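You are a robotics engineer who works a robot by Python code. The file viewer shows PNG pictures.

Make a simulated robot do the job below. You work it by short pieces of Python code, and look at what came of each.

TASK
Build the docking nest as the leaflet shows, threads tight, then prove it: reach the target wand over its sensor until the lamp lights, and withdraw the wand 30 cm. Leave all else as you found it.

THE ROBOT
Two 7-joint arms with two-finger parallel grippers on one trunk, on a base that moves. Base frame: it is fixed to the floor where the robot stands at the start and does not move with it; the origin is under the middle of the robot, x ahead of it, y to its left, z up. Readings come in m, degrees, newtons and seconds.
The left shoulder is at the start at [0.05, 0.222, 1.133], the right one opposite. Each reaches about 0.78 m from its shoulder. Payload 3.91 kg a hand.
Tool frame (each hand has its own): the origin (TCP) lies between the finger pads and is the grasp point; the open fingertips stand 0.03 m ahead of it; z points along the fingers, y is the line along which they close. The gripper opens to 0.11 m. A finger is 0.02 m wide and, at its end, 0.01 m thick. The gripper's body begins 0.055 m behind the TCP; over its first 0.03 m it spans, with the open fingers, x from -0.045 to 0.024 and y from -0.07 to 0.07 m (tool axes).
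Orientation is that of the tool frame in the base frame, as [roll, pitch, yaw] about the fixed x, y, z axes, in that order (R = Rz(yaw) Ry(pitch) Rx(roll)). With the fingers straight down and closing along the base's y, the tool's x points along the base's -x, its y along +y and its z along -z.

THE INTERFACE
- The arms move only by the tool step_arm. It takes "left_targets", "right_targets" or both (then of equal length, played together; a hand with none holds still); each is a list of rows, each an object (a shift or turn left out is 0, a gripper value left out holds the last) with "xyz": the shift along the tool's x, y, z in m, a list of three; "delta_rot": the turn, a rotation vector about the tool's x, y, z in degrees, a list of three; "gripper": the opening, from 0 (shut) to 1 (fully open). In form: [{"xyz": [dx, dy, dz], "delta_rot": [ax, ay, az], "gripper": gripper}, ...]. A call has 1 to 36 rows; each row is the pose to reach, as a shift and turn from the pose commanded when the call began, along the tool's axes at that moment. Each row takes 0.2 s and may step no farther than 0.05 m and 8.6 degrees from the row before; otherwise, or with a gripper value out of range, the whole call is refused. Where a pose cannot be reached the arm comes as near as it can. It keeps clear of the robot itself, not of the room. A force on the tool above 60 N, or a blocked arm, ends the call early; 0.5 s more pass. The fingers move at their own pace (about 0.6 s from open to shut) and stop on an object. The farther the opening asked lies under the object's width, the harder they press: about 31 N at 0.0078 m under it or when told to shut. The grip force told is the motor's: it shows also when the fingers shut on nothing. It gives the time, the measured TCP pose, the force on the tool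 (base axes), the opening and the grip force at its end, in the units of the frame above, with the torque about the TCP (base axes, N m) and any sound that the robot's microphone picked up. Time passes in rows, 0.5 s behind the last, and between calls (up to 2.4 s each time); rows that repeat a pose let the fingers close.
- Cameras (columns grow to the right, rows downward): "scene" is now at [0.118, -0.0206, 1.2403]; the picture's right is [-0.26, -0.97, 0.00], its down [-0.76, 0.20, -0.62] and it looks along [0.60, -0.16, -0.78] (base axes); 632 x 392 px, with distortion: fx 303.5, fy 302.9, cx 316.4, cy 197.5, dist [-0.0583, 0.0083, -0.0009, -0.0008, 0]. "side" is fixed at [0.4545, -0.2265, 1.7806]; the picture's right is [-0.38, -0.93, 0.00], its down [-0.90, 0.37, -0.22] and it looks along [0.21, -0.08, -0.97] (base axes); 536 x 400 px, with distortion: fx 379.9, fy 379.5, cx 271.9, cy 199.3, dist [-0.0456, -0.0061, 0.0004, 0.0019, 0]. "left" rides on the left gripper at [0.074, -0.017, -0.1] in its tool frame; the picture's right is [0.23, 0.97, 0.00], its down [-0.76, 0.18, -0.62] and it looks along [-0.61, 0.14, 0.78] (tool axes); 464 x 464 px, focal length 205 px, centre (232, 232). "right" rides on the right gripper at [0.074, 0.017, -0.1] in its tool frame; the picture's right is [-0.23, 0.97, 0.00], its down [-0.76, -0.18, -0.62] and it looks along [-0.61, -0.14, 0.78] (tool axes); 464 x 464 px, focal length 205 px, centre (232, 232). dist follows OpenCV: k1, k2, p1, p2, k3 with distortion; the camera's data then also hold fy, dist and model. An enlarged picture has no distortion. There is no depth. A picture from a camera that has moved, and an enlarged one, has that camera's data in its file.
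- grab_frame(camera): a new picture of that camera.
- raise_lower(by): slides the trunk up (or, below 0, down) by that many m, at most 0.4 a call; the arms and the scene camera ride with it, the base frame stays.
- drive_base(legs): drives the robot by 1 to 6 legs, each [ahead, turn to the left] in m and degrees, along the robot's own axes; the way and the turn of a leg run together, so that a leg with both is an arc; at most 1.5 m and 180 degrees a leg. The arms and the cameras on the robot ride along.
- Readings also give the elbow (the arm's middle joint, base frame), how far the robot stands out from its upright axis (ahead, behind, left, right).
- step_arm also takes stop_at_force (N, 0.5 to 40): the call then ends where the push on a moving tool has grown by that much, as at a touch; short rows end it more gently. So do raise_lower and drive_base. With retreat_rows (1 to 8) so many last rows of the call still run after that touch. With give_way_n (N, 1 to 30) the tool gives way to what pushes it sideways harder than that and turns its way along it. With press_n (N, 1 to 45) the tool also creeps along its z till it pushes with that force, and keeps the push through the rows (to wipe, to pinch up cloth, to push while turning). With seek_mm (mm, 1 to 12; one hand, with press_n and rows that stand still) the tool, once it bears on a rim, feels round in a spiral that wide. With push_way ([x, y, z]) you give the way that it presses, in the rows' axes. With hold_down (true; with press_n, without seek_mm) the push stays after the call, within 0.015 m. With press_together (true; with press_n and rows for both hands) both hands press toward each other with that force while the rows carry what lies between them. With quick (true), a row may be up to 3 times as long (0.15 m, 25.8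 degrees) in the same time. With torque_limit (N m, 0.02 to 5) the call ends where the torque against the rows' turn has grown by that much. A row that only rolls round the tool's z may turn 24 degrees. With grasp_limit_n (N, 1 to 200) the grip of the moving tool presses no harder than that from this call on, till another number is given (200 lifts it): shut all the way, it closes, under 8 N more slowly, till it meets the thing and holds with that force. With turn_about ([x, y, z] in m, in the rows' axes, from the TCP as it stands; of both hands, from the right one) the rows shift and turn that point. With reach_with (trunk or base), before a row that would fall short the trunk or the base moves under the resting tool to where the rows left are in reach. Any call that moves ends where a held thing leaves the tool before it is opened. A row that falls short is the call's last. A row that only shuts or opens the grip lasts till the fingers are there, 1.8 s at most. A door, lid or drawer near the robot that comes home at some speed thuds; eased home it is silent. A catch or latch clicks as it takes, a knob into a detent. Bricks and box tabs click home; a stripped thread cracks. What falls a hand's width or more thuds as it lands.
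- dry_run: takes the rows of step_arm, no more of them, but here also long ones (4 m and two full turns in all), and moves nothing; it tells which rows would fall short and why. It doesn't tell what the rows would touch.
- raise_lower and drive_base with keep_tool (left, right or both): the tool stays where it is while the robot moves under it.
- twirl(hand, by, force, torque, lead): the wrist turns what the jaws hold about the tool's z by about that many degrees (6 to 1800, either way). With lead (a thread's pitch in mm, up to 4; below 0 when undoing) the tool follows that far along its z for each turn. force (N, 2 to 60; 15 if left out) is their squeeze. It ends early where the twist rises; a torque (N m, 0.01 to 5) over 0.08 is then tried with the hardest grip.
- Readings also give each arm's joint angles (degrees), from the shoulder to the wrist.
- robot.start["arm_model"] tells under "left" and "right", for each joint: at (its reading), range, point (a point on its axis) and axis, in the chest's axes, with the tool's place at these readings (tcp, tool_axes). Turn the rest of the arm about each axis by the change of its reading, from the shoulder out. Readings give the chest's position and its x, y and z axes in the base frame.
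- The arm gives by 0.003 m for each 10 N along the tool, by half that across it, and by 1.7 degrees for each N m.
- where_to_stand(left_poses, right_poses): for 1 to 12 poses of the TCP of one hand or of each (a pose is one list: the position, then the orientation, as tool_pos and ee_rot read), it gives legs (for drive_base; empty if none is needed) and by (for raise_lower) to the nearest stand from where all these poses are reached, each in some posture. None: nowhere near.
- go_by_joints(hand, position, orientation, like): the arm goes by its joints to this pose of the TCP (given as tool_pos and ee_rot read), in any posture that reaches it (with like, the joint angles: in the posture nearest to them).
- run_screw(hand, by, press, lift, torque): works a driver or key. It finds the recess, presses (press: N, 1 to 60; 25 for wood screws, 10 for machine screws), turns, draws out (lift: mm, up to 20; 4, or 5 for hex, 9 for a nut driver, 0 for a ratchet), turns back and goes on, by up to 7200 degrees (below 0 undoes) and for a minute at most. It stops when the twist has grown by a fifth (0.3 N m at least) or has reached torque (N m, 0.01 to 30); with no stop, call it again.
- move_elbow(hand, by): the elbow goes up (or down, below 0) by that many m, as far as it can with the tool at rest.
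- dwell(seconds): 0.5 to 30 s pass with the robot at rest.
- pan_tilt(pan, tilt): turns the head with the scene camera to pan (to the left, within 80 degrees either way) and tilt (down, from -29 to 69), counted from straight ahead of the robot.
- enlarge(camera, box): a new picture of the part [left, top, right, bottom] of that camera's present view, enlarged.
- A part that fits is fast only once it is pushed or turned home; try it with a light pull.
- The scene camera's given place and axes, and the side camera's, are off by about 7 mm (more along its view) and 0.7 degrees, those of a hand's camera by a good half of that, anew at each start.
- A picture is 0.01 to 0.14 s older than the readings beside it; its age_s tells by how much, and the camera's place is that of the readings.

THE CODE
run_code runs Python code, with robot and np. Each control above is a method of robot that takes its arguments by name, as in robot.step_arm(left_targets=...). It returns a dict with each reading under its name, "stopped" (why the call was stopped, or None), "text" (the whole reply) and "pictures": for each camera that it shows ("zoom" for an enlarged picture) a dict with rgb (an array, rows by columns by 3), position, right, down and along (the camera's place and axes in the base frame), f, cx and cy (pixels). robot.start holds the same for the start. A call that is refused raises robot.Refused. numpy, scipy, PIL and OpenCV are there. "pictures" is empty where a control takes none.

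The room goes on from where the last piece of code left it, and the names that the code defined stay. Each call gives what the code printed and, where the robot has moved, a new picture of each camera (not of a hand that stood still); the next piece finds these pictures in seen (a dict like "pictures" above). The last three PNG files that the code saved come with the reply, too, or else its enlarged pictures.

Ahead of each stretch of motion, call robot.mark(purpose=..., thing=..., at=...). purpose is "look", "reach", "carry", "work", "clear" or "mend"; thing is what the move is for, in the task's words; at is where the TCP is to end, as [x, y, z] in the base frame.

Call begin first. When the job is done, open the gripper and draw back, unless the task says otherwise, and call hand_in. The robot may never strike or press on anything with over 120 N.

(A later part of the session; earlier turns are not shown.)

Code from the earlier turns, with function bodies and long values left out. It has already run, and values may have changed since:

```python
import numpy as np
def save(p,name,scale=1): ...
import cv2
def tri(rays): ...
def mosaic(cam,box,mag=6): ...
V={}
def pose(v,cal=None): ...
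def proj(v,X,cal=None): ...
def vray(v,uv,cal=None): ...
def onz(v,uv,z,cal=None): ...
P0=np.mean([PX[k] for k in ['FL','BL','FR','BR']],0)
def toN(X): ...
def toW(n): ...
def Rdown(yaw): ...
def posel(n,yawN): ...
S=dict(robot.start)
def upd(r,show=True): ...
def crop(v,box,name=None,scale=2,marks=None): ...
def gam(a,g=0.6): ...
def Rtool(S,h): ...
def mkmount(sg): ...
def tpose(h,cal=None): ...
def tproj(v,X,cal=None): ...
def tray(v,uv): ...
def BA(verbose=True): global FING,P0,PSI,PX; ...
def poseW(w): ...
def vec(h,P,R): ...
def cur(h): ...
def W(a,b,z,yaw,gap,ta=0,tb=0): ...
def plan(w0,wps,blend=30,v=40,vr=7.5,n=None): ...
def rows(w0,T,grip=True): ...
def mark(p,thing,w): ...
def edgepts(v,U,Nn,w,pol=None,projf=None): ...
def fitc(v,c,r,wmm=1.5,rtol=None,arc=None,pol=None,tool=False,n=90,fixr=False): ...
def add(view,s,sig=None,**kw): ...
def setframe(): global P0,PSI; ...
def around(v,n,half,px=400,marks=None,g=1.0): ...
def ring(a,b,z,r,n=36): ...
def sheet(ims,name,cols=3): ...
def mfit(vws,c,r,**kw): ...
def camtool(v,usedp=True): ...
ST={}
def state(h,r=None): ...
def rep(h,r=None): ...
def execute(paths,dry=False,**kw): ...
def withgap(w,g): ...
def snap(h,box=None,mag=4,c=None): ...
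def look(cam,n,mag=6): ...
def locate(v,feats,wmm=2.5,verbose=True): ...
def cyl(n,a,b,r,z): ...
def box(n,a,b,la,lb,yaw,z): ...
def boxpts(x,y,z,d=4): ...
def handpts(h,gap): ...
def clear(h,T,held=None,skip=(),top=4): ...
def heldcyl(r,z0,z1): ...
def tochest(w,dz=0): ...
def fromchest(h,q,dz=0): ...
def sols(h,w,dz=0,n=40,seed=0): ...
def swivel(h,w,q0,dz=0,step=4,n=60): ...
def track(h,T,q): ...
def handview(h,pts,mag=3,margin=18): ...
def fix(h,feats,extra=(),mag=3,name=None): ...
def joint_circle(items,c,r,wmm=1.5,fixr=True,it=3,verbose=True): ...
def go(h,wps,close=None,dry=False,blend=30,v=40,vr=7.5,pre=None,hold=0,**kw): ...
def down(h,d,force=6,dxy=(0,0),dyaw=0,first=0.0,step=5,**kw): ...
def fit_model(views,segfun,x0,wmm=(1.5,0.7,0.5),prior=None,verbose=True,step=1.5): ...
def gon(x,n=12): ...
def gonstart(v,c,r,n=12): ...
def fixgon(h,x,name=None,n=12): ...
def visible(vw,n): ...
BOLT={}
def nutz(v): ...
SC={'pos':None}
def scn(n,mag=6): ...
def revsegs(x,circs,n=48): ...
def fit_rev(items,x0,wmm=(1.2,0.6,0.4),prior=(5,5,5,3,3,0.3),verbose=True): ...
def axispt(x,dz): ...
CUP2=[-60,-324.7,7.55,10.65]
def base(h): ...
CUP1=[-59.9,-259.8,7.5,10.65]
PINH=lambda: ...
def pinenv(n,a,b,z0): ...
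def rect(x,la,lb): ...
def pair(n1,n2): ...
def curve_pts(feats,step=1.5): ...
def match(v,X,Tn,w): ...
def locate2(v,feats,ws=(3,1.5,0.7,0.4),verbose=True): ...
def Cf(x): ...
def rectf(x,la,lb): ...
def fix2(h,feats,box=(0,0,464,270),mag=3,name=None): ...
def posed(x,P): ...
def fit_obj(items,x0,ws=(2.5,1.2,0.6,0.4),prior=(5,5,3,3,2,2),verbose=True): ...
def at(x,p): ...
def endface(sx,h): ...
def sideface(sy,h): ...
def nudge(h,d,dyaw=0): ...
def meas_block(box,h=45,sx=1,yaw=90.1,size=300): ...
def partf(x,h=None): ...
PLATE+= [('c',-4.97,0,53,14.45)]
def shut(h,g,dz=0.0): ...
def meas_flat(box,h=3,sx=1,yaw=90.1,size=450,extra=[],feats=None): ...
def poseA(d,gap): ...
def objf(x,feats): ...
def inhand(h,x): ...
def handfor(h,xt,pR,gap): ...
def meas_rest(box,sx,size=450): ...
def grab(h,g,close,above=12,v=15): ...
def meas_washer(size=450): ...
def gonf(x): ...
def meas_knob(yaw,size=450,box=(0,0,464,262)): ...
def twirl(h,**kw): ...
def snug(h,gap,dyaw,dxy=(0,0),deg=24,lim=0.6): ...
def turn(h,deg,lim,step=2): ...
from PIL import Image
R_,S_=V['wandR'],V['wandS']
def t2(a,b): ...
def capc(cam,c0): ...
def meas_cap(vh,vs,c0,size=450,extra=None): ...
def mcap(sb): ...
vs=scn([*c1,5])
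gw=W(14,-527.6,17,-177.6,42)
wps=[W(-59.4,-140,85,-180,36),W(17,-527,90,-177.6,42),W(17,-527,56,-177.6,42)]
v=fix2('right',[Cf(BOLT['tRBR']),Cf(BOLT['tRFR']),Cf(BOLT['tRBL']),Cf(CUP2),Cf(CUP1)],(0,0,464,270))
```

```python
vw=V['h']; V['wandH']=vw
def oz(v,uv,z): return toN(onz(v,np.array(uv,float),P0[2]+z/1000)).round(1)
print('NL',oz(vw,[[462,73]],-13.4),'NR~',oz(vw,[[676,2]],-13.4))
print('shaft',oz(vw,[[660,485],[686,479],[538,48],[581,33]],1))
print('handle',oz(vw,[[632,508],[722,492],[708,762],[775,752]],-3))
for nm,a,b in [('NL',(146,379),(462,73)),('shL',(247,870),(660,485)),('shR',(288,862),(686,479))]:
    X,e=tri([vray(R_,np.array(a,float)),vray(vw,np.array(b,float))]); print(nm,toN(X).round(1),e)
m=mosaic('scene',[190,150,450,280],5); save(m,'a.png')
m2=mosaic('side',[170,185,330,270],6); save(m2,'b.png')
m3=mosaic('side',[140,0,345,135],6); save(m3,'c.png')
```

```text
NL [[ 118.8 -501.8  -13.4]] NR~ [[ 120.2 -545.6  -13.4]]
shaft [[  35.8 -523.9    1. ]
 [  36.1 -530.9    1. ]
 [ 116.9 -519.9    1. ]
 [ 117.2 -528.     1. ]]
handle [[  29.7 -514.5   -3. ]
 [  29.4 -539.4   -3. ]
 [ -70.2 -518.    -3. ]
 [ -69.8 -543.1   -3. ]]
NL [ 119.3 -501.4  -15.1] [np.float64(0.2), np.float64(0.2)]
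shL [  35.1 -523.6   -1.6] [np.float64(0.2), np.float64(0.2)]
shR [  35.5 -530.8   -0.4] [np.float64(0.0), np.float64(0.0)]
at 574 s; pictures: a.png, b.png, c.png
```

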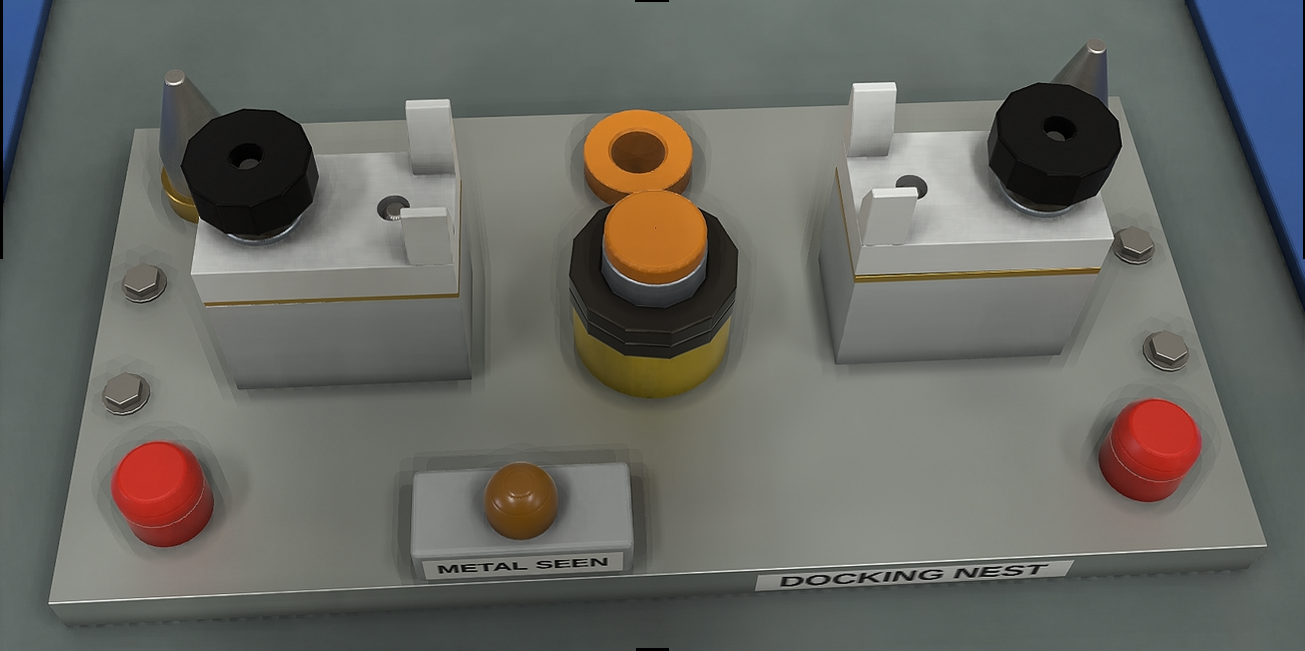

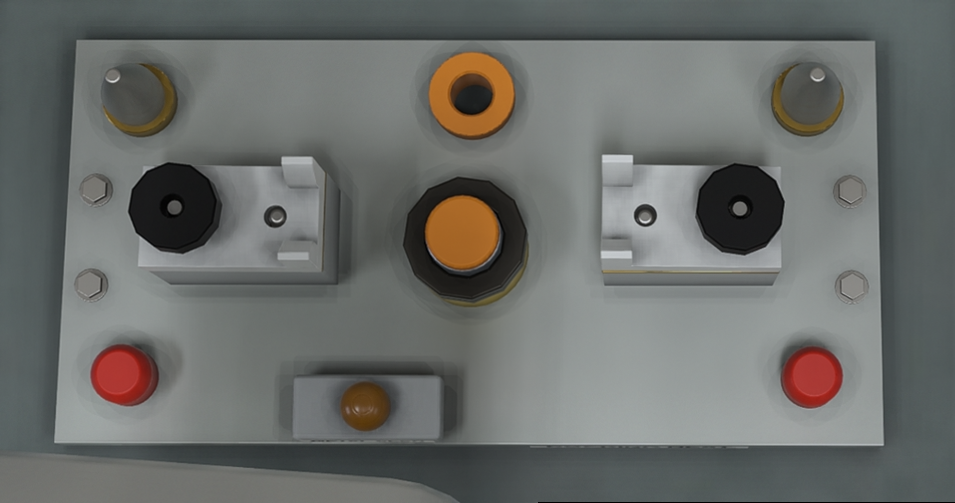

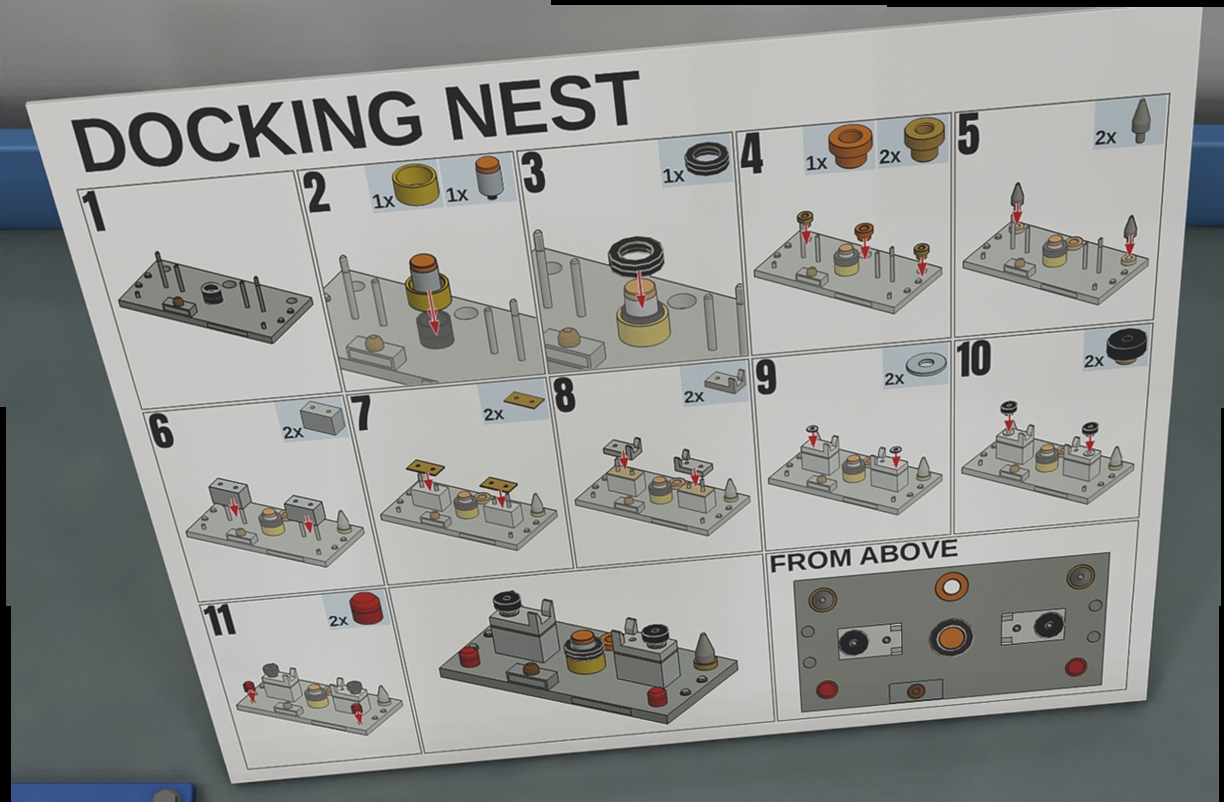

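```python
V['lampoff']=m
ST['right'][2]=53.3; gw=W(14,-527.4,17.3,-177.7,42)
r=grab('right',gw,10,above=16); WREAD=np.array(S['right_tool_pos']) if 'right_tool_pos' in S else None
print(WREAD,[k for k in S if k.startswith('right')]); WST=ST['right'].copy(); V['wandG']=mosaic('right',[100,0,340,270],3); save(V['wandG'],'a.png')
```

```text
right t 576.0 [  15.25 -526.44   15.62 -177.73   -0.11    0.09] read- [0.5 0.2 1.8] F [ 0.1 -0.6  0.5] M [0.01 0.02 0.01] gap 0.0234 30.8 q [62.3, 82.6, -74.3, 79.6, -91.3, 78.0, -5.6]
   >> None {'left_mean force': [0.12, -0.29, 0.13], 'right_mean force': [0.01, -0.27, -0.08]}
[ 0.414  -0.7122  0.8823] ['right_tool_pos', 'right_ee_rot', 'right_force', 'right_moment', 'right_finger_gap', 'right_gripper_force', 'right_joint angles', 'right_elbow', "right joints allow a turn about the tool's z of", 'right_mean force']
at 576 s; pictures: scene, right, side, a.png
```

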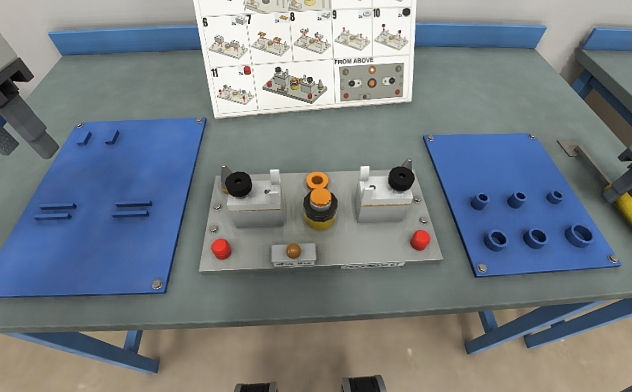

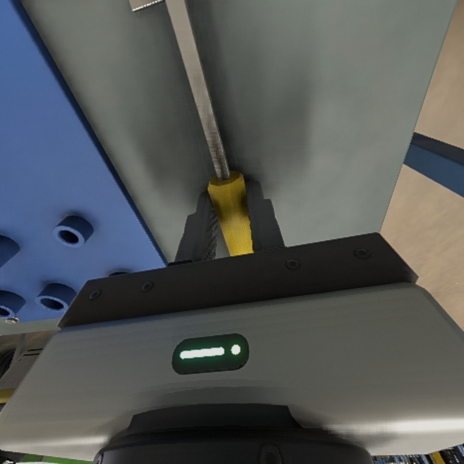

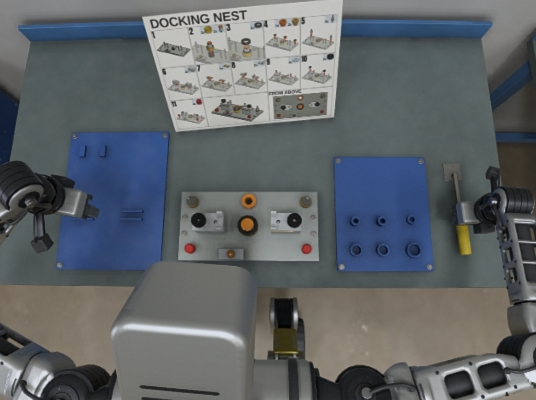

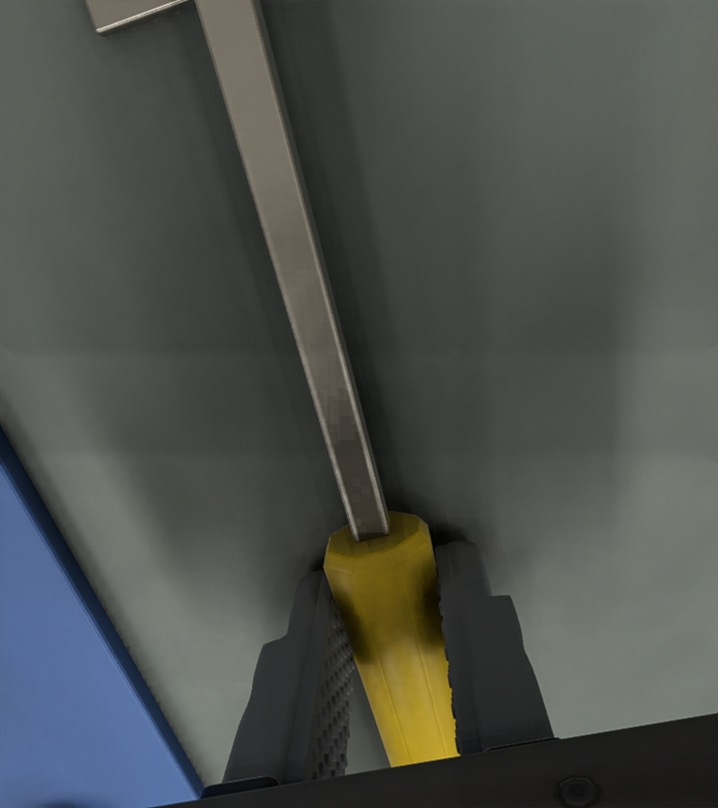

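```python
gx=np.linspace(106,151,6); gy=np.linspace(-22.5,22.5,6)
WAND=np.vstack([[[x_,y_,33.3] for x_ in gx for y_ in gy],[[x_,y_,25] for x_ in np.linspace(21,125,14) for y_ in(-4,4)],[[x_,12.5*np.cos(t),21+12.5*np.sin(t)] for x_ in np.linspace(-89,21,10) for t in np.linspace(0,np.pi,5)]])
th=40.; u=np.array([np.cos(np.radians(th)),np.sin(np.radians(th))]); hp=np.array([-5,0])-128.4*u; print(hp)
wps=[W(14,-527,110,-177.7,10),W(-60,-300,165,-162,10),W(hp[0]-1.5,hp[1],165,-180+th,10),W(hp[0]-1.5,hp[1],118,-180+th,10)]
T=plan(base('right'),wps,blend=[40,80,30],v=34); clear('right',T[3:],held=WAND,top=6); clear('right',W(*hp,89,-180+th,10),held=WAND,top=6)
go('right',wps+[W(*hp,89,-180+th,10)],dry=True)
mark('carry','target wand',W(*hp,95,-180+th,10)); r=go('right',wps,blend=[40,80,30],v=34)
v=fix2('right',list(PLATE),(0,0,464,270)); save(v,'b.png'); vs=scn([-25,10,60],4); save(vs,'a.png')
```

```text
[-103.3601  -82.5339]
clear: [(('held', 'hornL'), 22.7), (('held', 'hornR'), 22.9), (('held', 'sens'), 30.7), (('held', 'stackL'), 32.5), (('held', 'stackR'), 32.6), (('held', 'dowL'), 43.4)]
clear: [(('held', 'sens'), 1.7), (('held', 'nut'), 17.7), (('held', 'hornL'), 22.7), (('held', 'hornR'), 22.9), (('held', 'stackL'), 23.2), (('held', 'stackR'), 23.4)]
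18 rows every row is in reach
right t 580.4 [-103.22  -81.86  119.32 -140.32    0.      0.15] read- [1.2 1.  0.1] F [-0.1 -0.4 -2.1] M [ 0.04 -0.    0.01] gap 0.0234 31.4 q [74.7, 36.3, -70.6, 138.4, -90.5, 105.8, 60.4]
locate2 n 225 inl 0.94 d [ 0.29  1.05 -0.4 ] [0.01 0.01 0.09] sd [0.22 0.28 0.2 ]
  true [-102.91  -80.89  118.93 -140.23    0.01    0.17]
scene fix 2 [-0.72 -0.37  0.91] 1.1
at 580 s; pictures: scene, right, side, b.png, a.png
```

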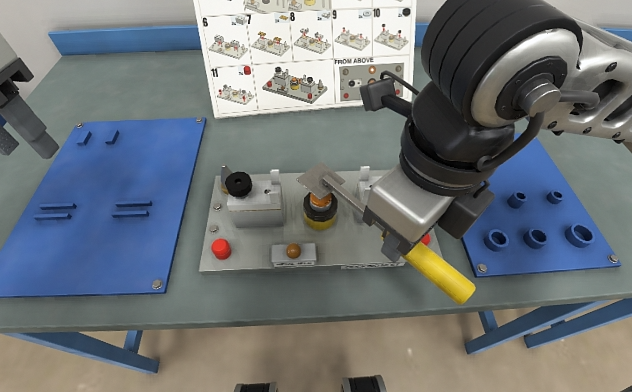

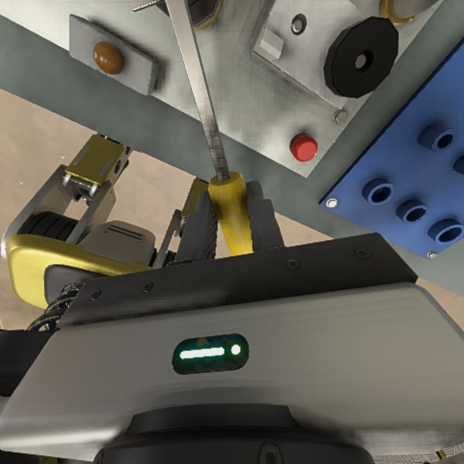

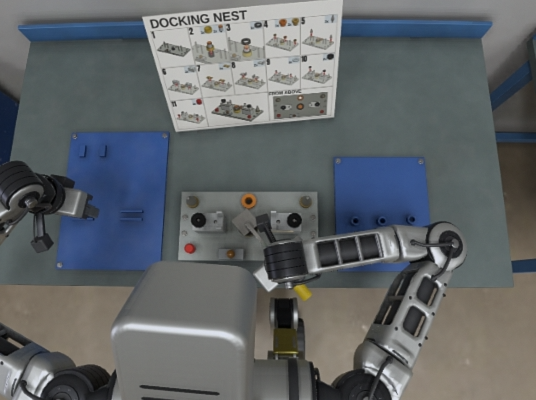

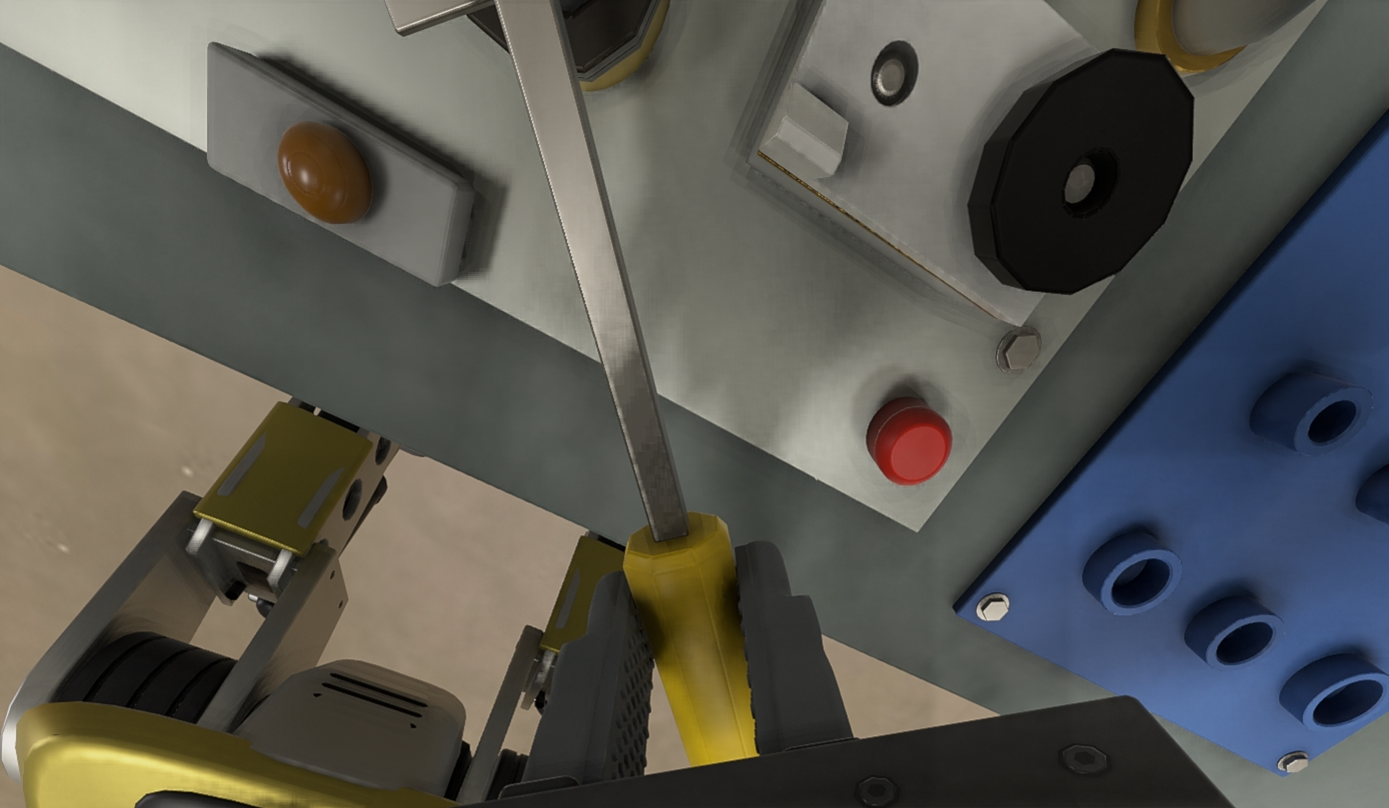

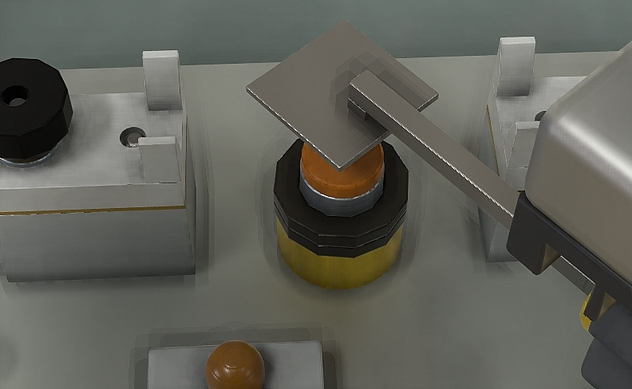

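```python
X,e=tri([vray(v,np.array([401.,34])),vray(vs,np.array([339.,166]))]); print('NL',toN(X).round(1),e)
z=toN(X)[2]; C=oz(vs,[[247,88],[339,166],[438,94],[346,22]],z); print(C,C.mean(0),[np.linalg.norm(C[i]-C[i-1]).round(1) for i in range(4)])
```

```text
NL [-35.7   3.4  89.1] [np.float64(0.5), np.float64(0.5)]
[[ -2.6  31.9  89.1]
 [-35.4   3.8  89.1]
 [ -7.9 -30.4  89.1]
 [ 25.2  -2.5  89.1]] [-5.175  0.7   89.1  ] [np.float64(44.2), np.float64(43.2), np.float64(43.9), np.float64(43.3)]
at 580 s; pictures: none, as the robot has not moved
```

```python
mark('work','target wand',W(*hp,92,-140,10))
r=down('right',26.5,3,step=6)
v=fix2('right',list(PLATE),(0,0,464,270)); vs=scn([-40,15,35],4); save(vs,'a.png')
```

```text
right t 581.9 [-102.82  -80.32   92.7  -140.24    0.02    0.06] read- [ 0.2  0.7 -0.4] F [ 1.4  0.8 -1.9] M [ 0.   -0.03 -0.03] gap 0.0234 31.1 q [77.3, 38.2, -80.7, 138.4, -95.4, 98.3, 59.4]
locate2 n 195 inl 0.93 d [0.2  0.55 0.83] [-0.    0.01  0.02] sd [0.2  0.26 0.24]
  true [-102.63  -79.81   93.54 -140.22    0.01    0.07]
scene fix 2 [-0.16 -0.16  0.17] 0.2
at 582 s; pictures: scene, right, side, a.png
```

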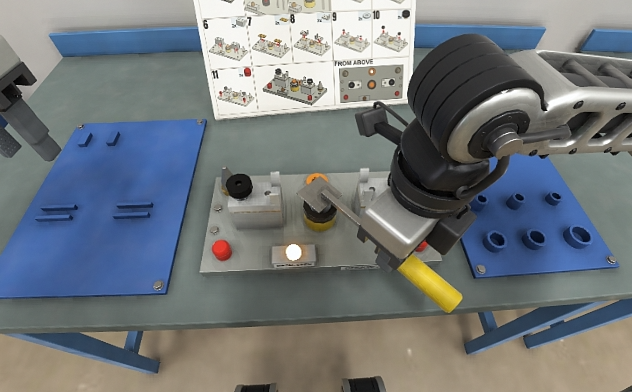

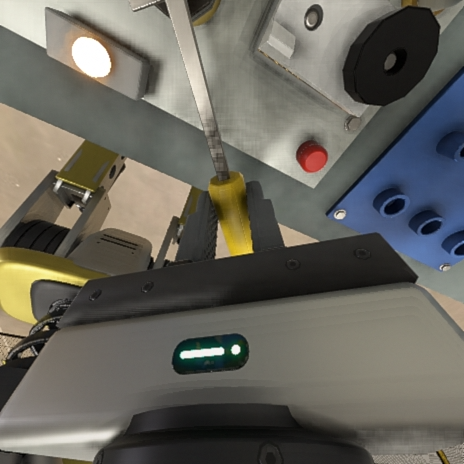

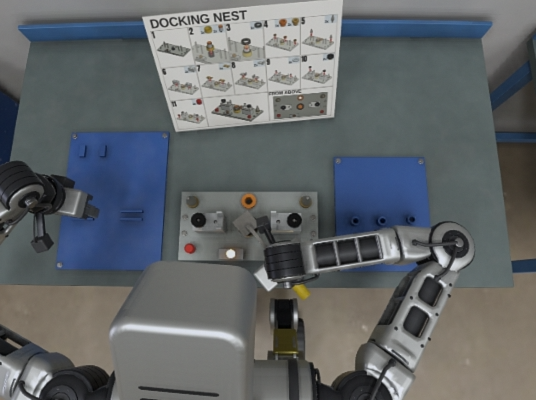

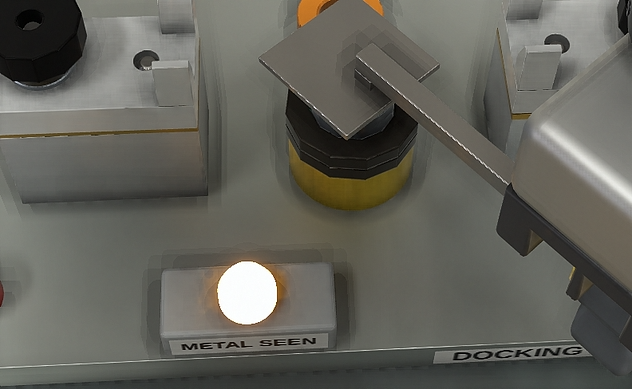

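```python
r=robot.dwell(seconds=1.5); upd(r,False); vs=scn([-40,15,35],4); save(vs,'a.png')
p=np.asarray(vs['rgb']); uu=proj(vs,toW([-70,42,28])).astype(int); print('lamp',p[uu[1],uu[0]])
wps=[W(hp[0],hp[1],165,-140,10),W(-60,-300,165,-162,10),W(16.5,-527,115,-177.7,10),W(16.5,-527,32,-177.7,10)]
T=plan(base('right'),wps,blend=[22,80,40],v=34); clear('right',T[1:],held=WAND,top=6)
mark('carry','target wand',gw); r=go('right',wps,blend=[22,80,40],v=34)
print((toN(np.array(S['right_tool_pos']))-toN(WREAD)).round(1))
V['wandG2']=mosaic('right',[100,0,340,270],3); save(V['wandG2'],'b.png')
```

```text
scene fix 2 [ 0.04 -0.09 -0.14] 0.3
lamp [252 253 253]
clear: [(('held', 'table'), 14.5), (('finger', 'table'), 18.0), (('held', 'hornL'), 23.9), (('held', 'hornR'), 26.4), (('held', 'stackL'), 41.8), (('held', 'stackR'), 43.3)]
right t 587.7 [  12.92 -529.66   29.88 -177.5    -0.09   -0.25] read- [ 1.  -0.7  2. ] F [-0.3 -0.3 -1.9] M [ 0.04 -0.05  0.  ] gap 0.0234 31.5 q [65.0, 83.6, -74.9, 80.1, -91.0, 79.8, -6.1]
[-1.8 -4.1 14.5]
at 588 s; pictures: scene, right, side, a.png, b.png
```

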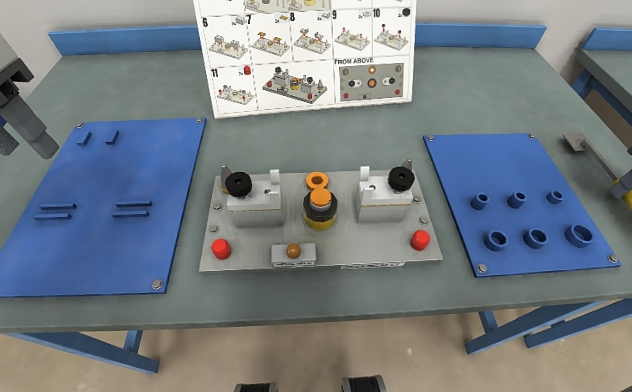

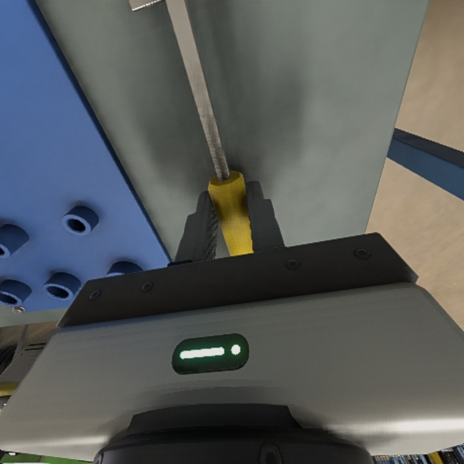

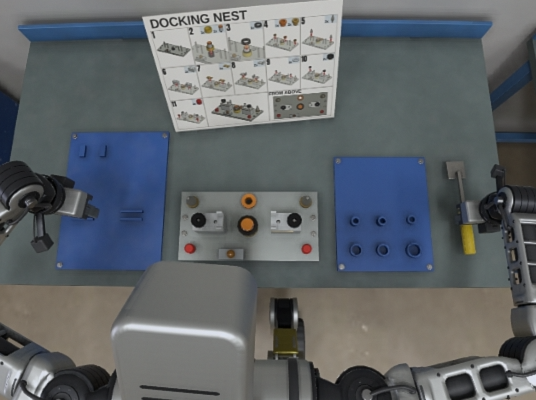

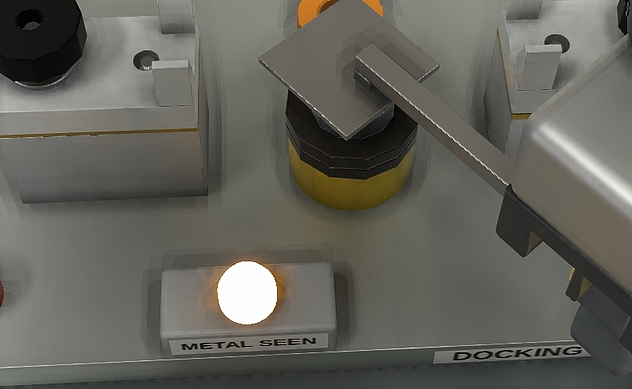

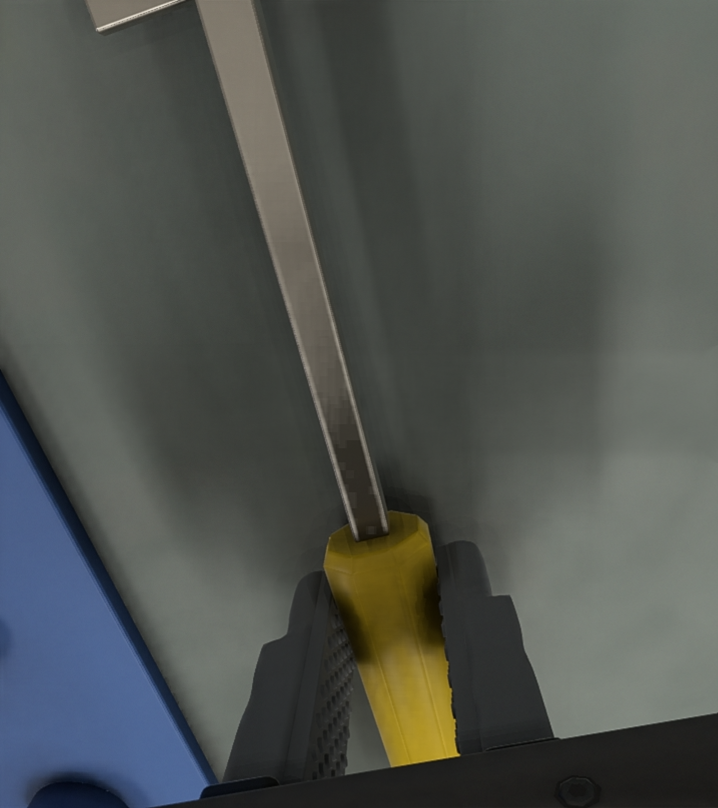

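```python
r=down('right',14.5+2,4,dxy=(2,3.5),first=6,step=4)
print((toN(np.array(S['right_tool_pos']))-toN(WREAD)).round(1))
```

```text
right t 589.3 [  16.36 -524.53   17.73 -177.53   -0.13   -0.36] read- [ 1.5 -0.9  0.5] F [-0.8  1.4 -2.6] M [-0.01 -0.04  0.01] gap 0.0234 31.0 q [63.5, 82.6, -75.5, 79.7, -91.2, 77.6, -5.5]
   >> stopped in row 4 (right hand): the force on the tool changed by as much as was asked; the commanded pose now lies on the row's line, as far along as the tool got {'stopped in row 4 (right hand)': "the force on the tool changed by as much as was asked; the commanded pose now lies on the row's line, as far along as the tool got"}
[2.1 0.8 0.8]
at 589 s; pictures: scene, right, side
```

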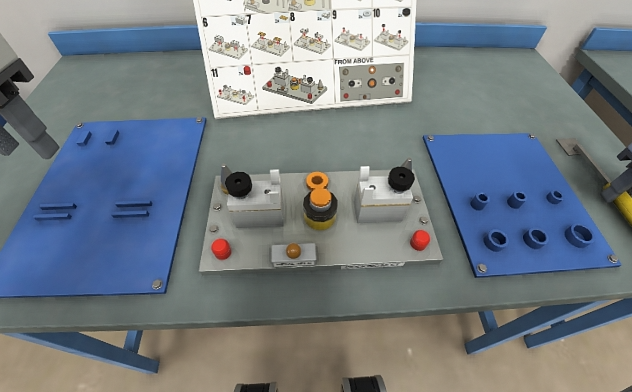

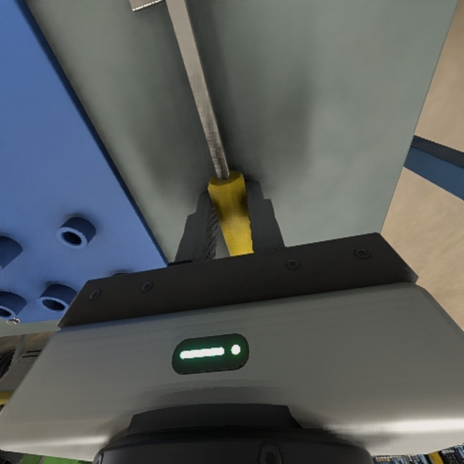

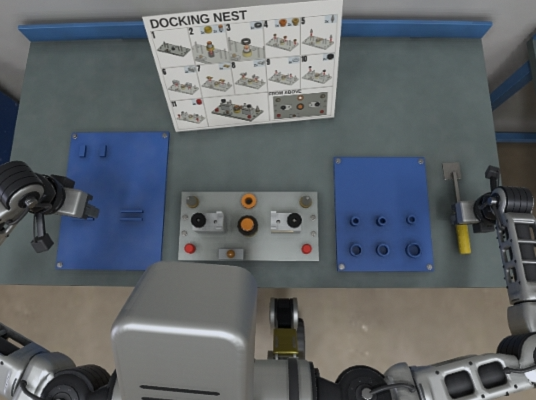

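```python
w0=base('right'); end=W(0,-525,170,-177.5,60)
mark('clear','target wand',end)
T=np.vstack([[withgap(w0-[0,0,0.8,0,0,0,0],44)],plan(withgap(w0-[0,0,0.8,0,0,0,0],44),[W(w0[0],w0[1],80,-177.5,50),end],blend=25)])
print(robot.dry_run(right_targets=rows(w0,T))['text'][:80])
r=execute({'right':(w0,T)})
a=V['side0']; b=mosaic('side',[0,0,536,400],2)
print(a['rgb'].shape,b['rgb'].shape)
save(b,'a.png'); save(a,'b.png'); m=mosaic('scene',[190,150,450,280],5); save(m,'c.png')
ws=mosaic('scene',[540,120,632,240],6); scn([0,0,0]); ws['dpose']=SC['d']; V['wandS2']=ws
```

```text
every row is in reach
right t 591.8 [   0.54 -526.48  167.56 -177.48   -0.17   -0.25] read- [1.8 1.4 2.3] F [ 0.  -0.9 -0.4] M [-0.    0.01  0.01] gap 0.0604 0.1 q [76.5, 85.9, -62.4, 83.6, -92.7, 103.9, -5.2]
(1047, 2653, 3) (802, 1076, 3)
scene fix 4 [-0.16 -0.05 -0.  ] 1.4
at 592 s; pictures: scene, right, side, a.png, c.png
```

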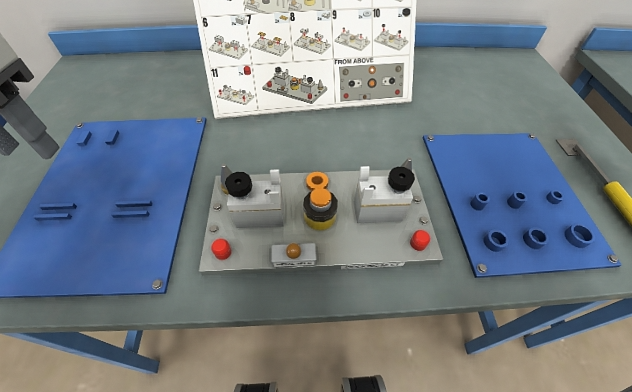

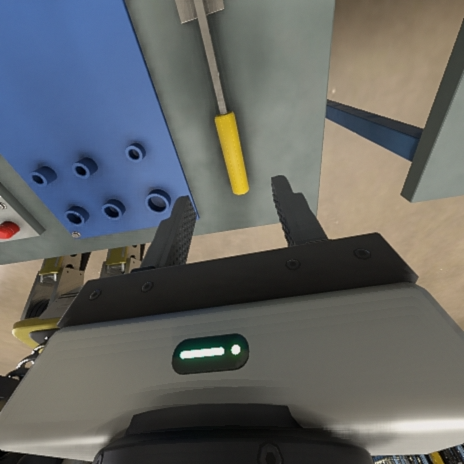

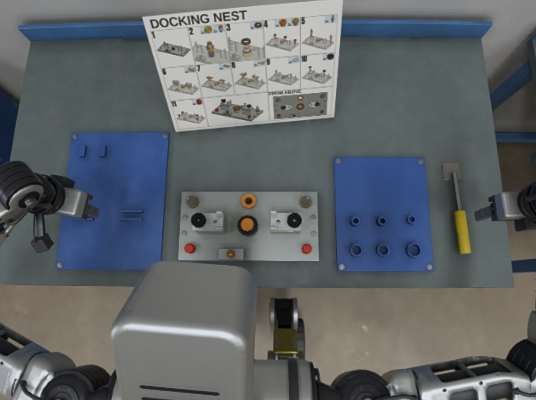

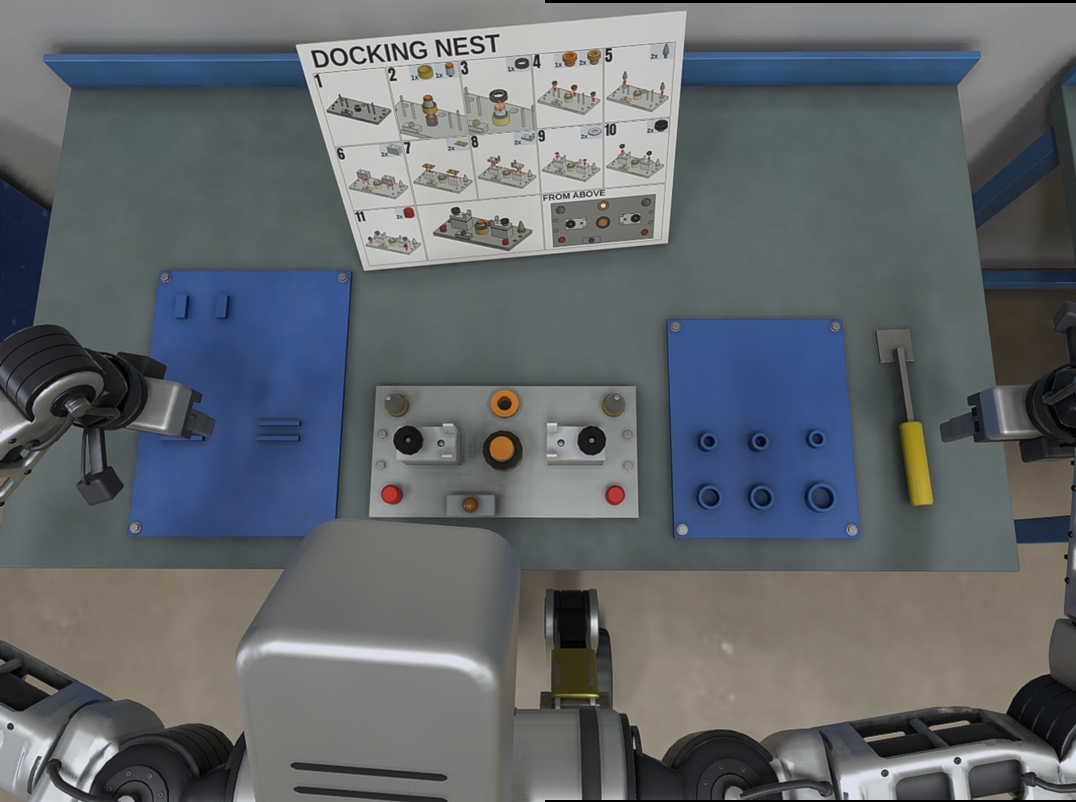

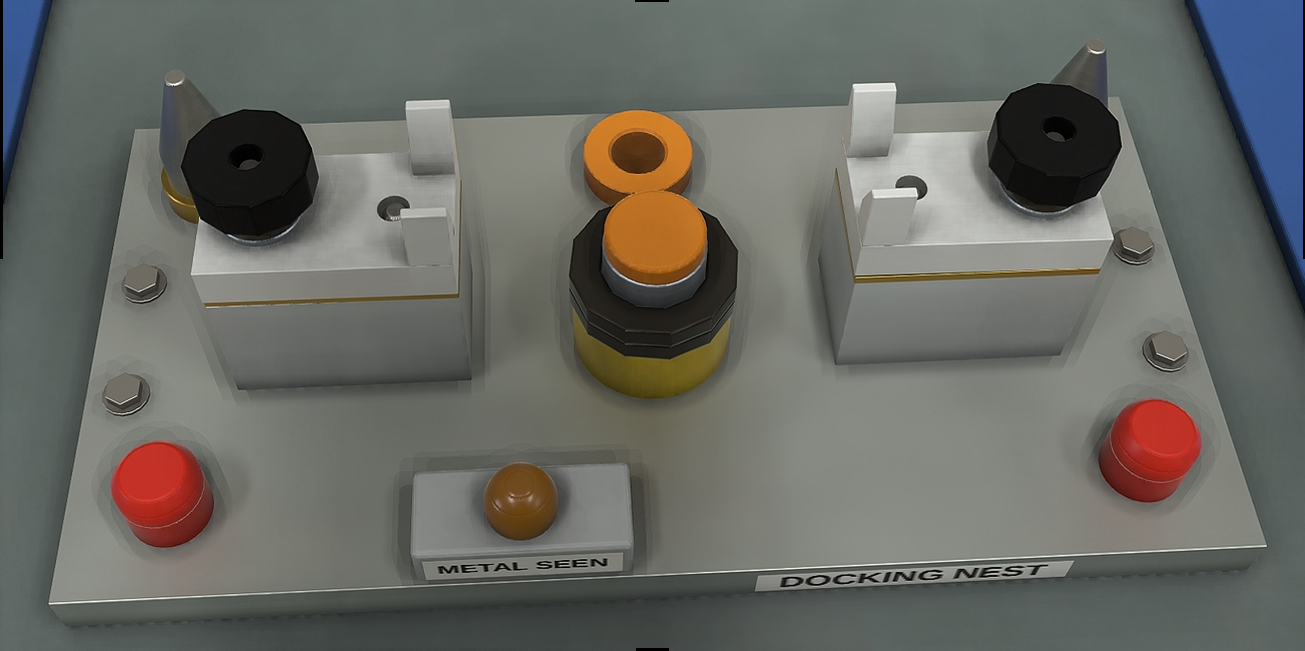

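```python
a=V['side0']; b=mosaic('side',[0,0,536,400],3)
s=b['f']/a['f']; M=np.array([[s,0,b['cx']-s*a['cx']],[0,s,b['cy']-s*a['cy']]])
A=cv2.warpAffine(np.asarray(a['rgb']),M,(b['rgb'].shape[1],b['rgb'].shape[0]),flags=cv2.INTER_AREA)
ys=np.where(A.sum((1,2))>0)[0]
Image.fromarray(np.vstack([A[ys[0]:ys[-1]],b['rgb'][ys[0]:ys[-1]]])).save('a.png'); print(S['left_finger_gap'],S['right_finger_gap'])
```

```text
0.0442 0.0604
at 592 s; pictures: a.png
```

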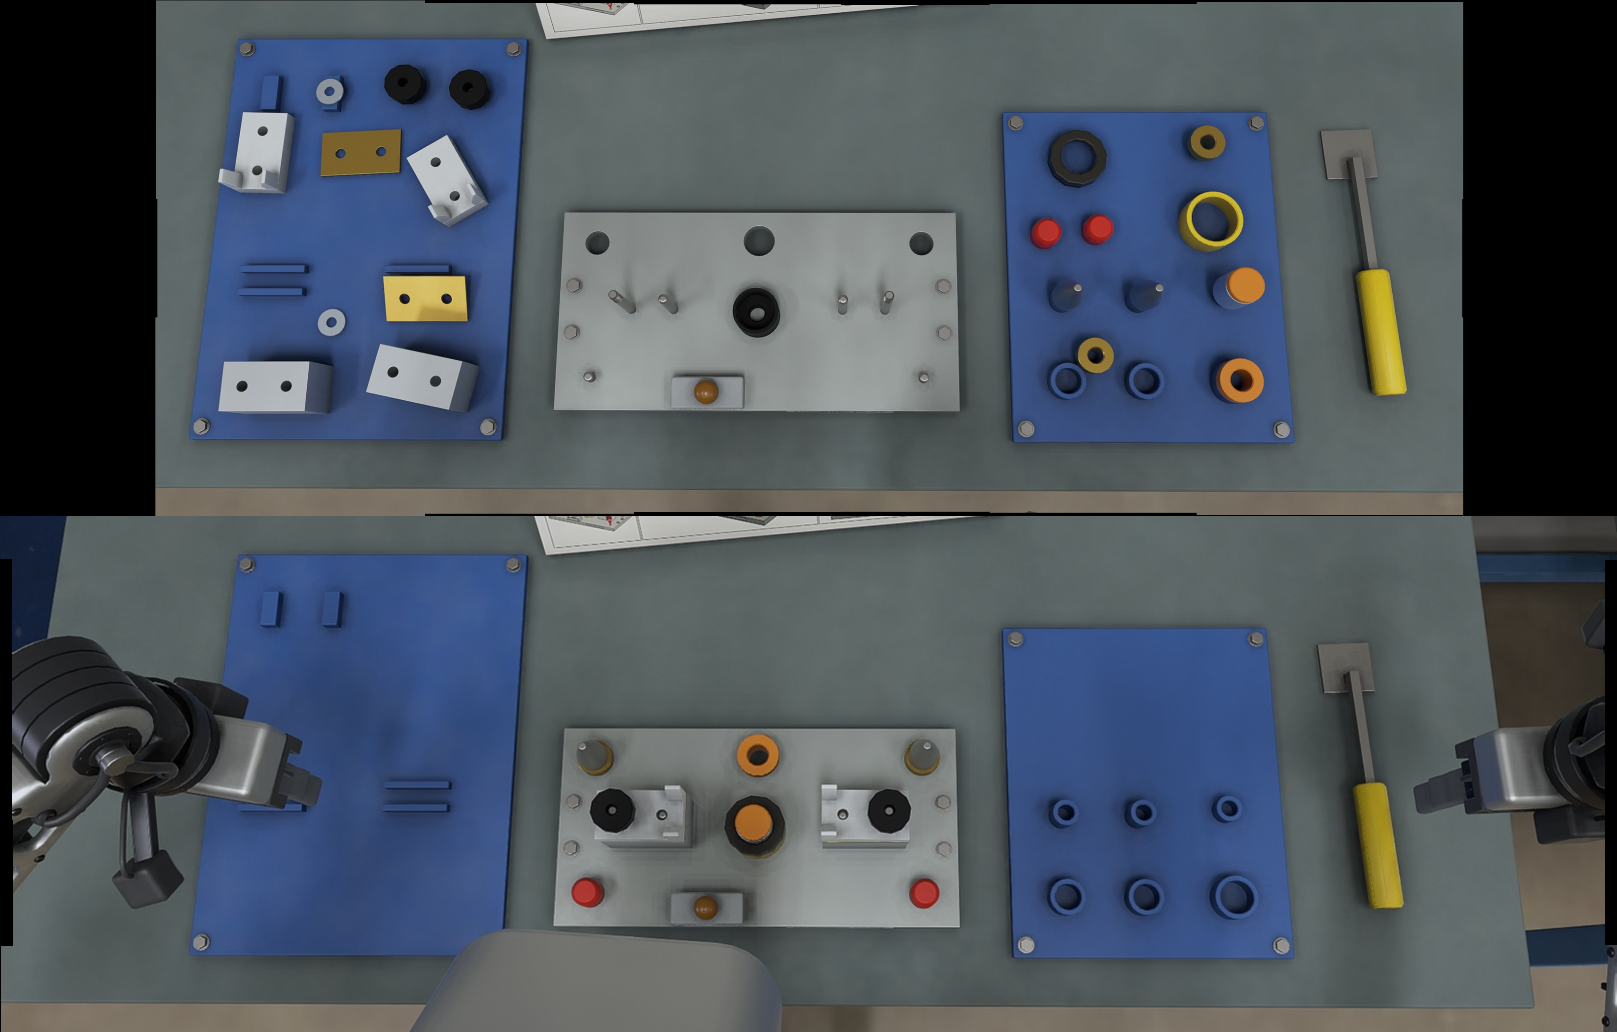

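Request:
hand_in()

```text
Handed in.
```

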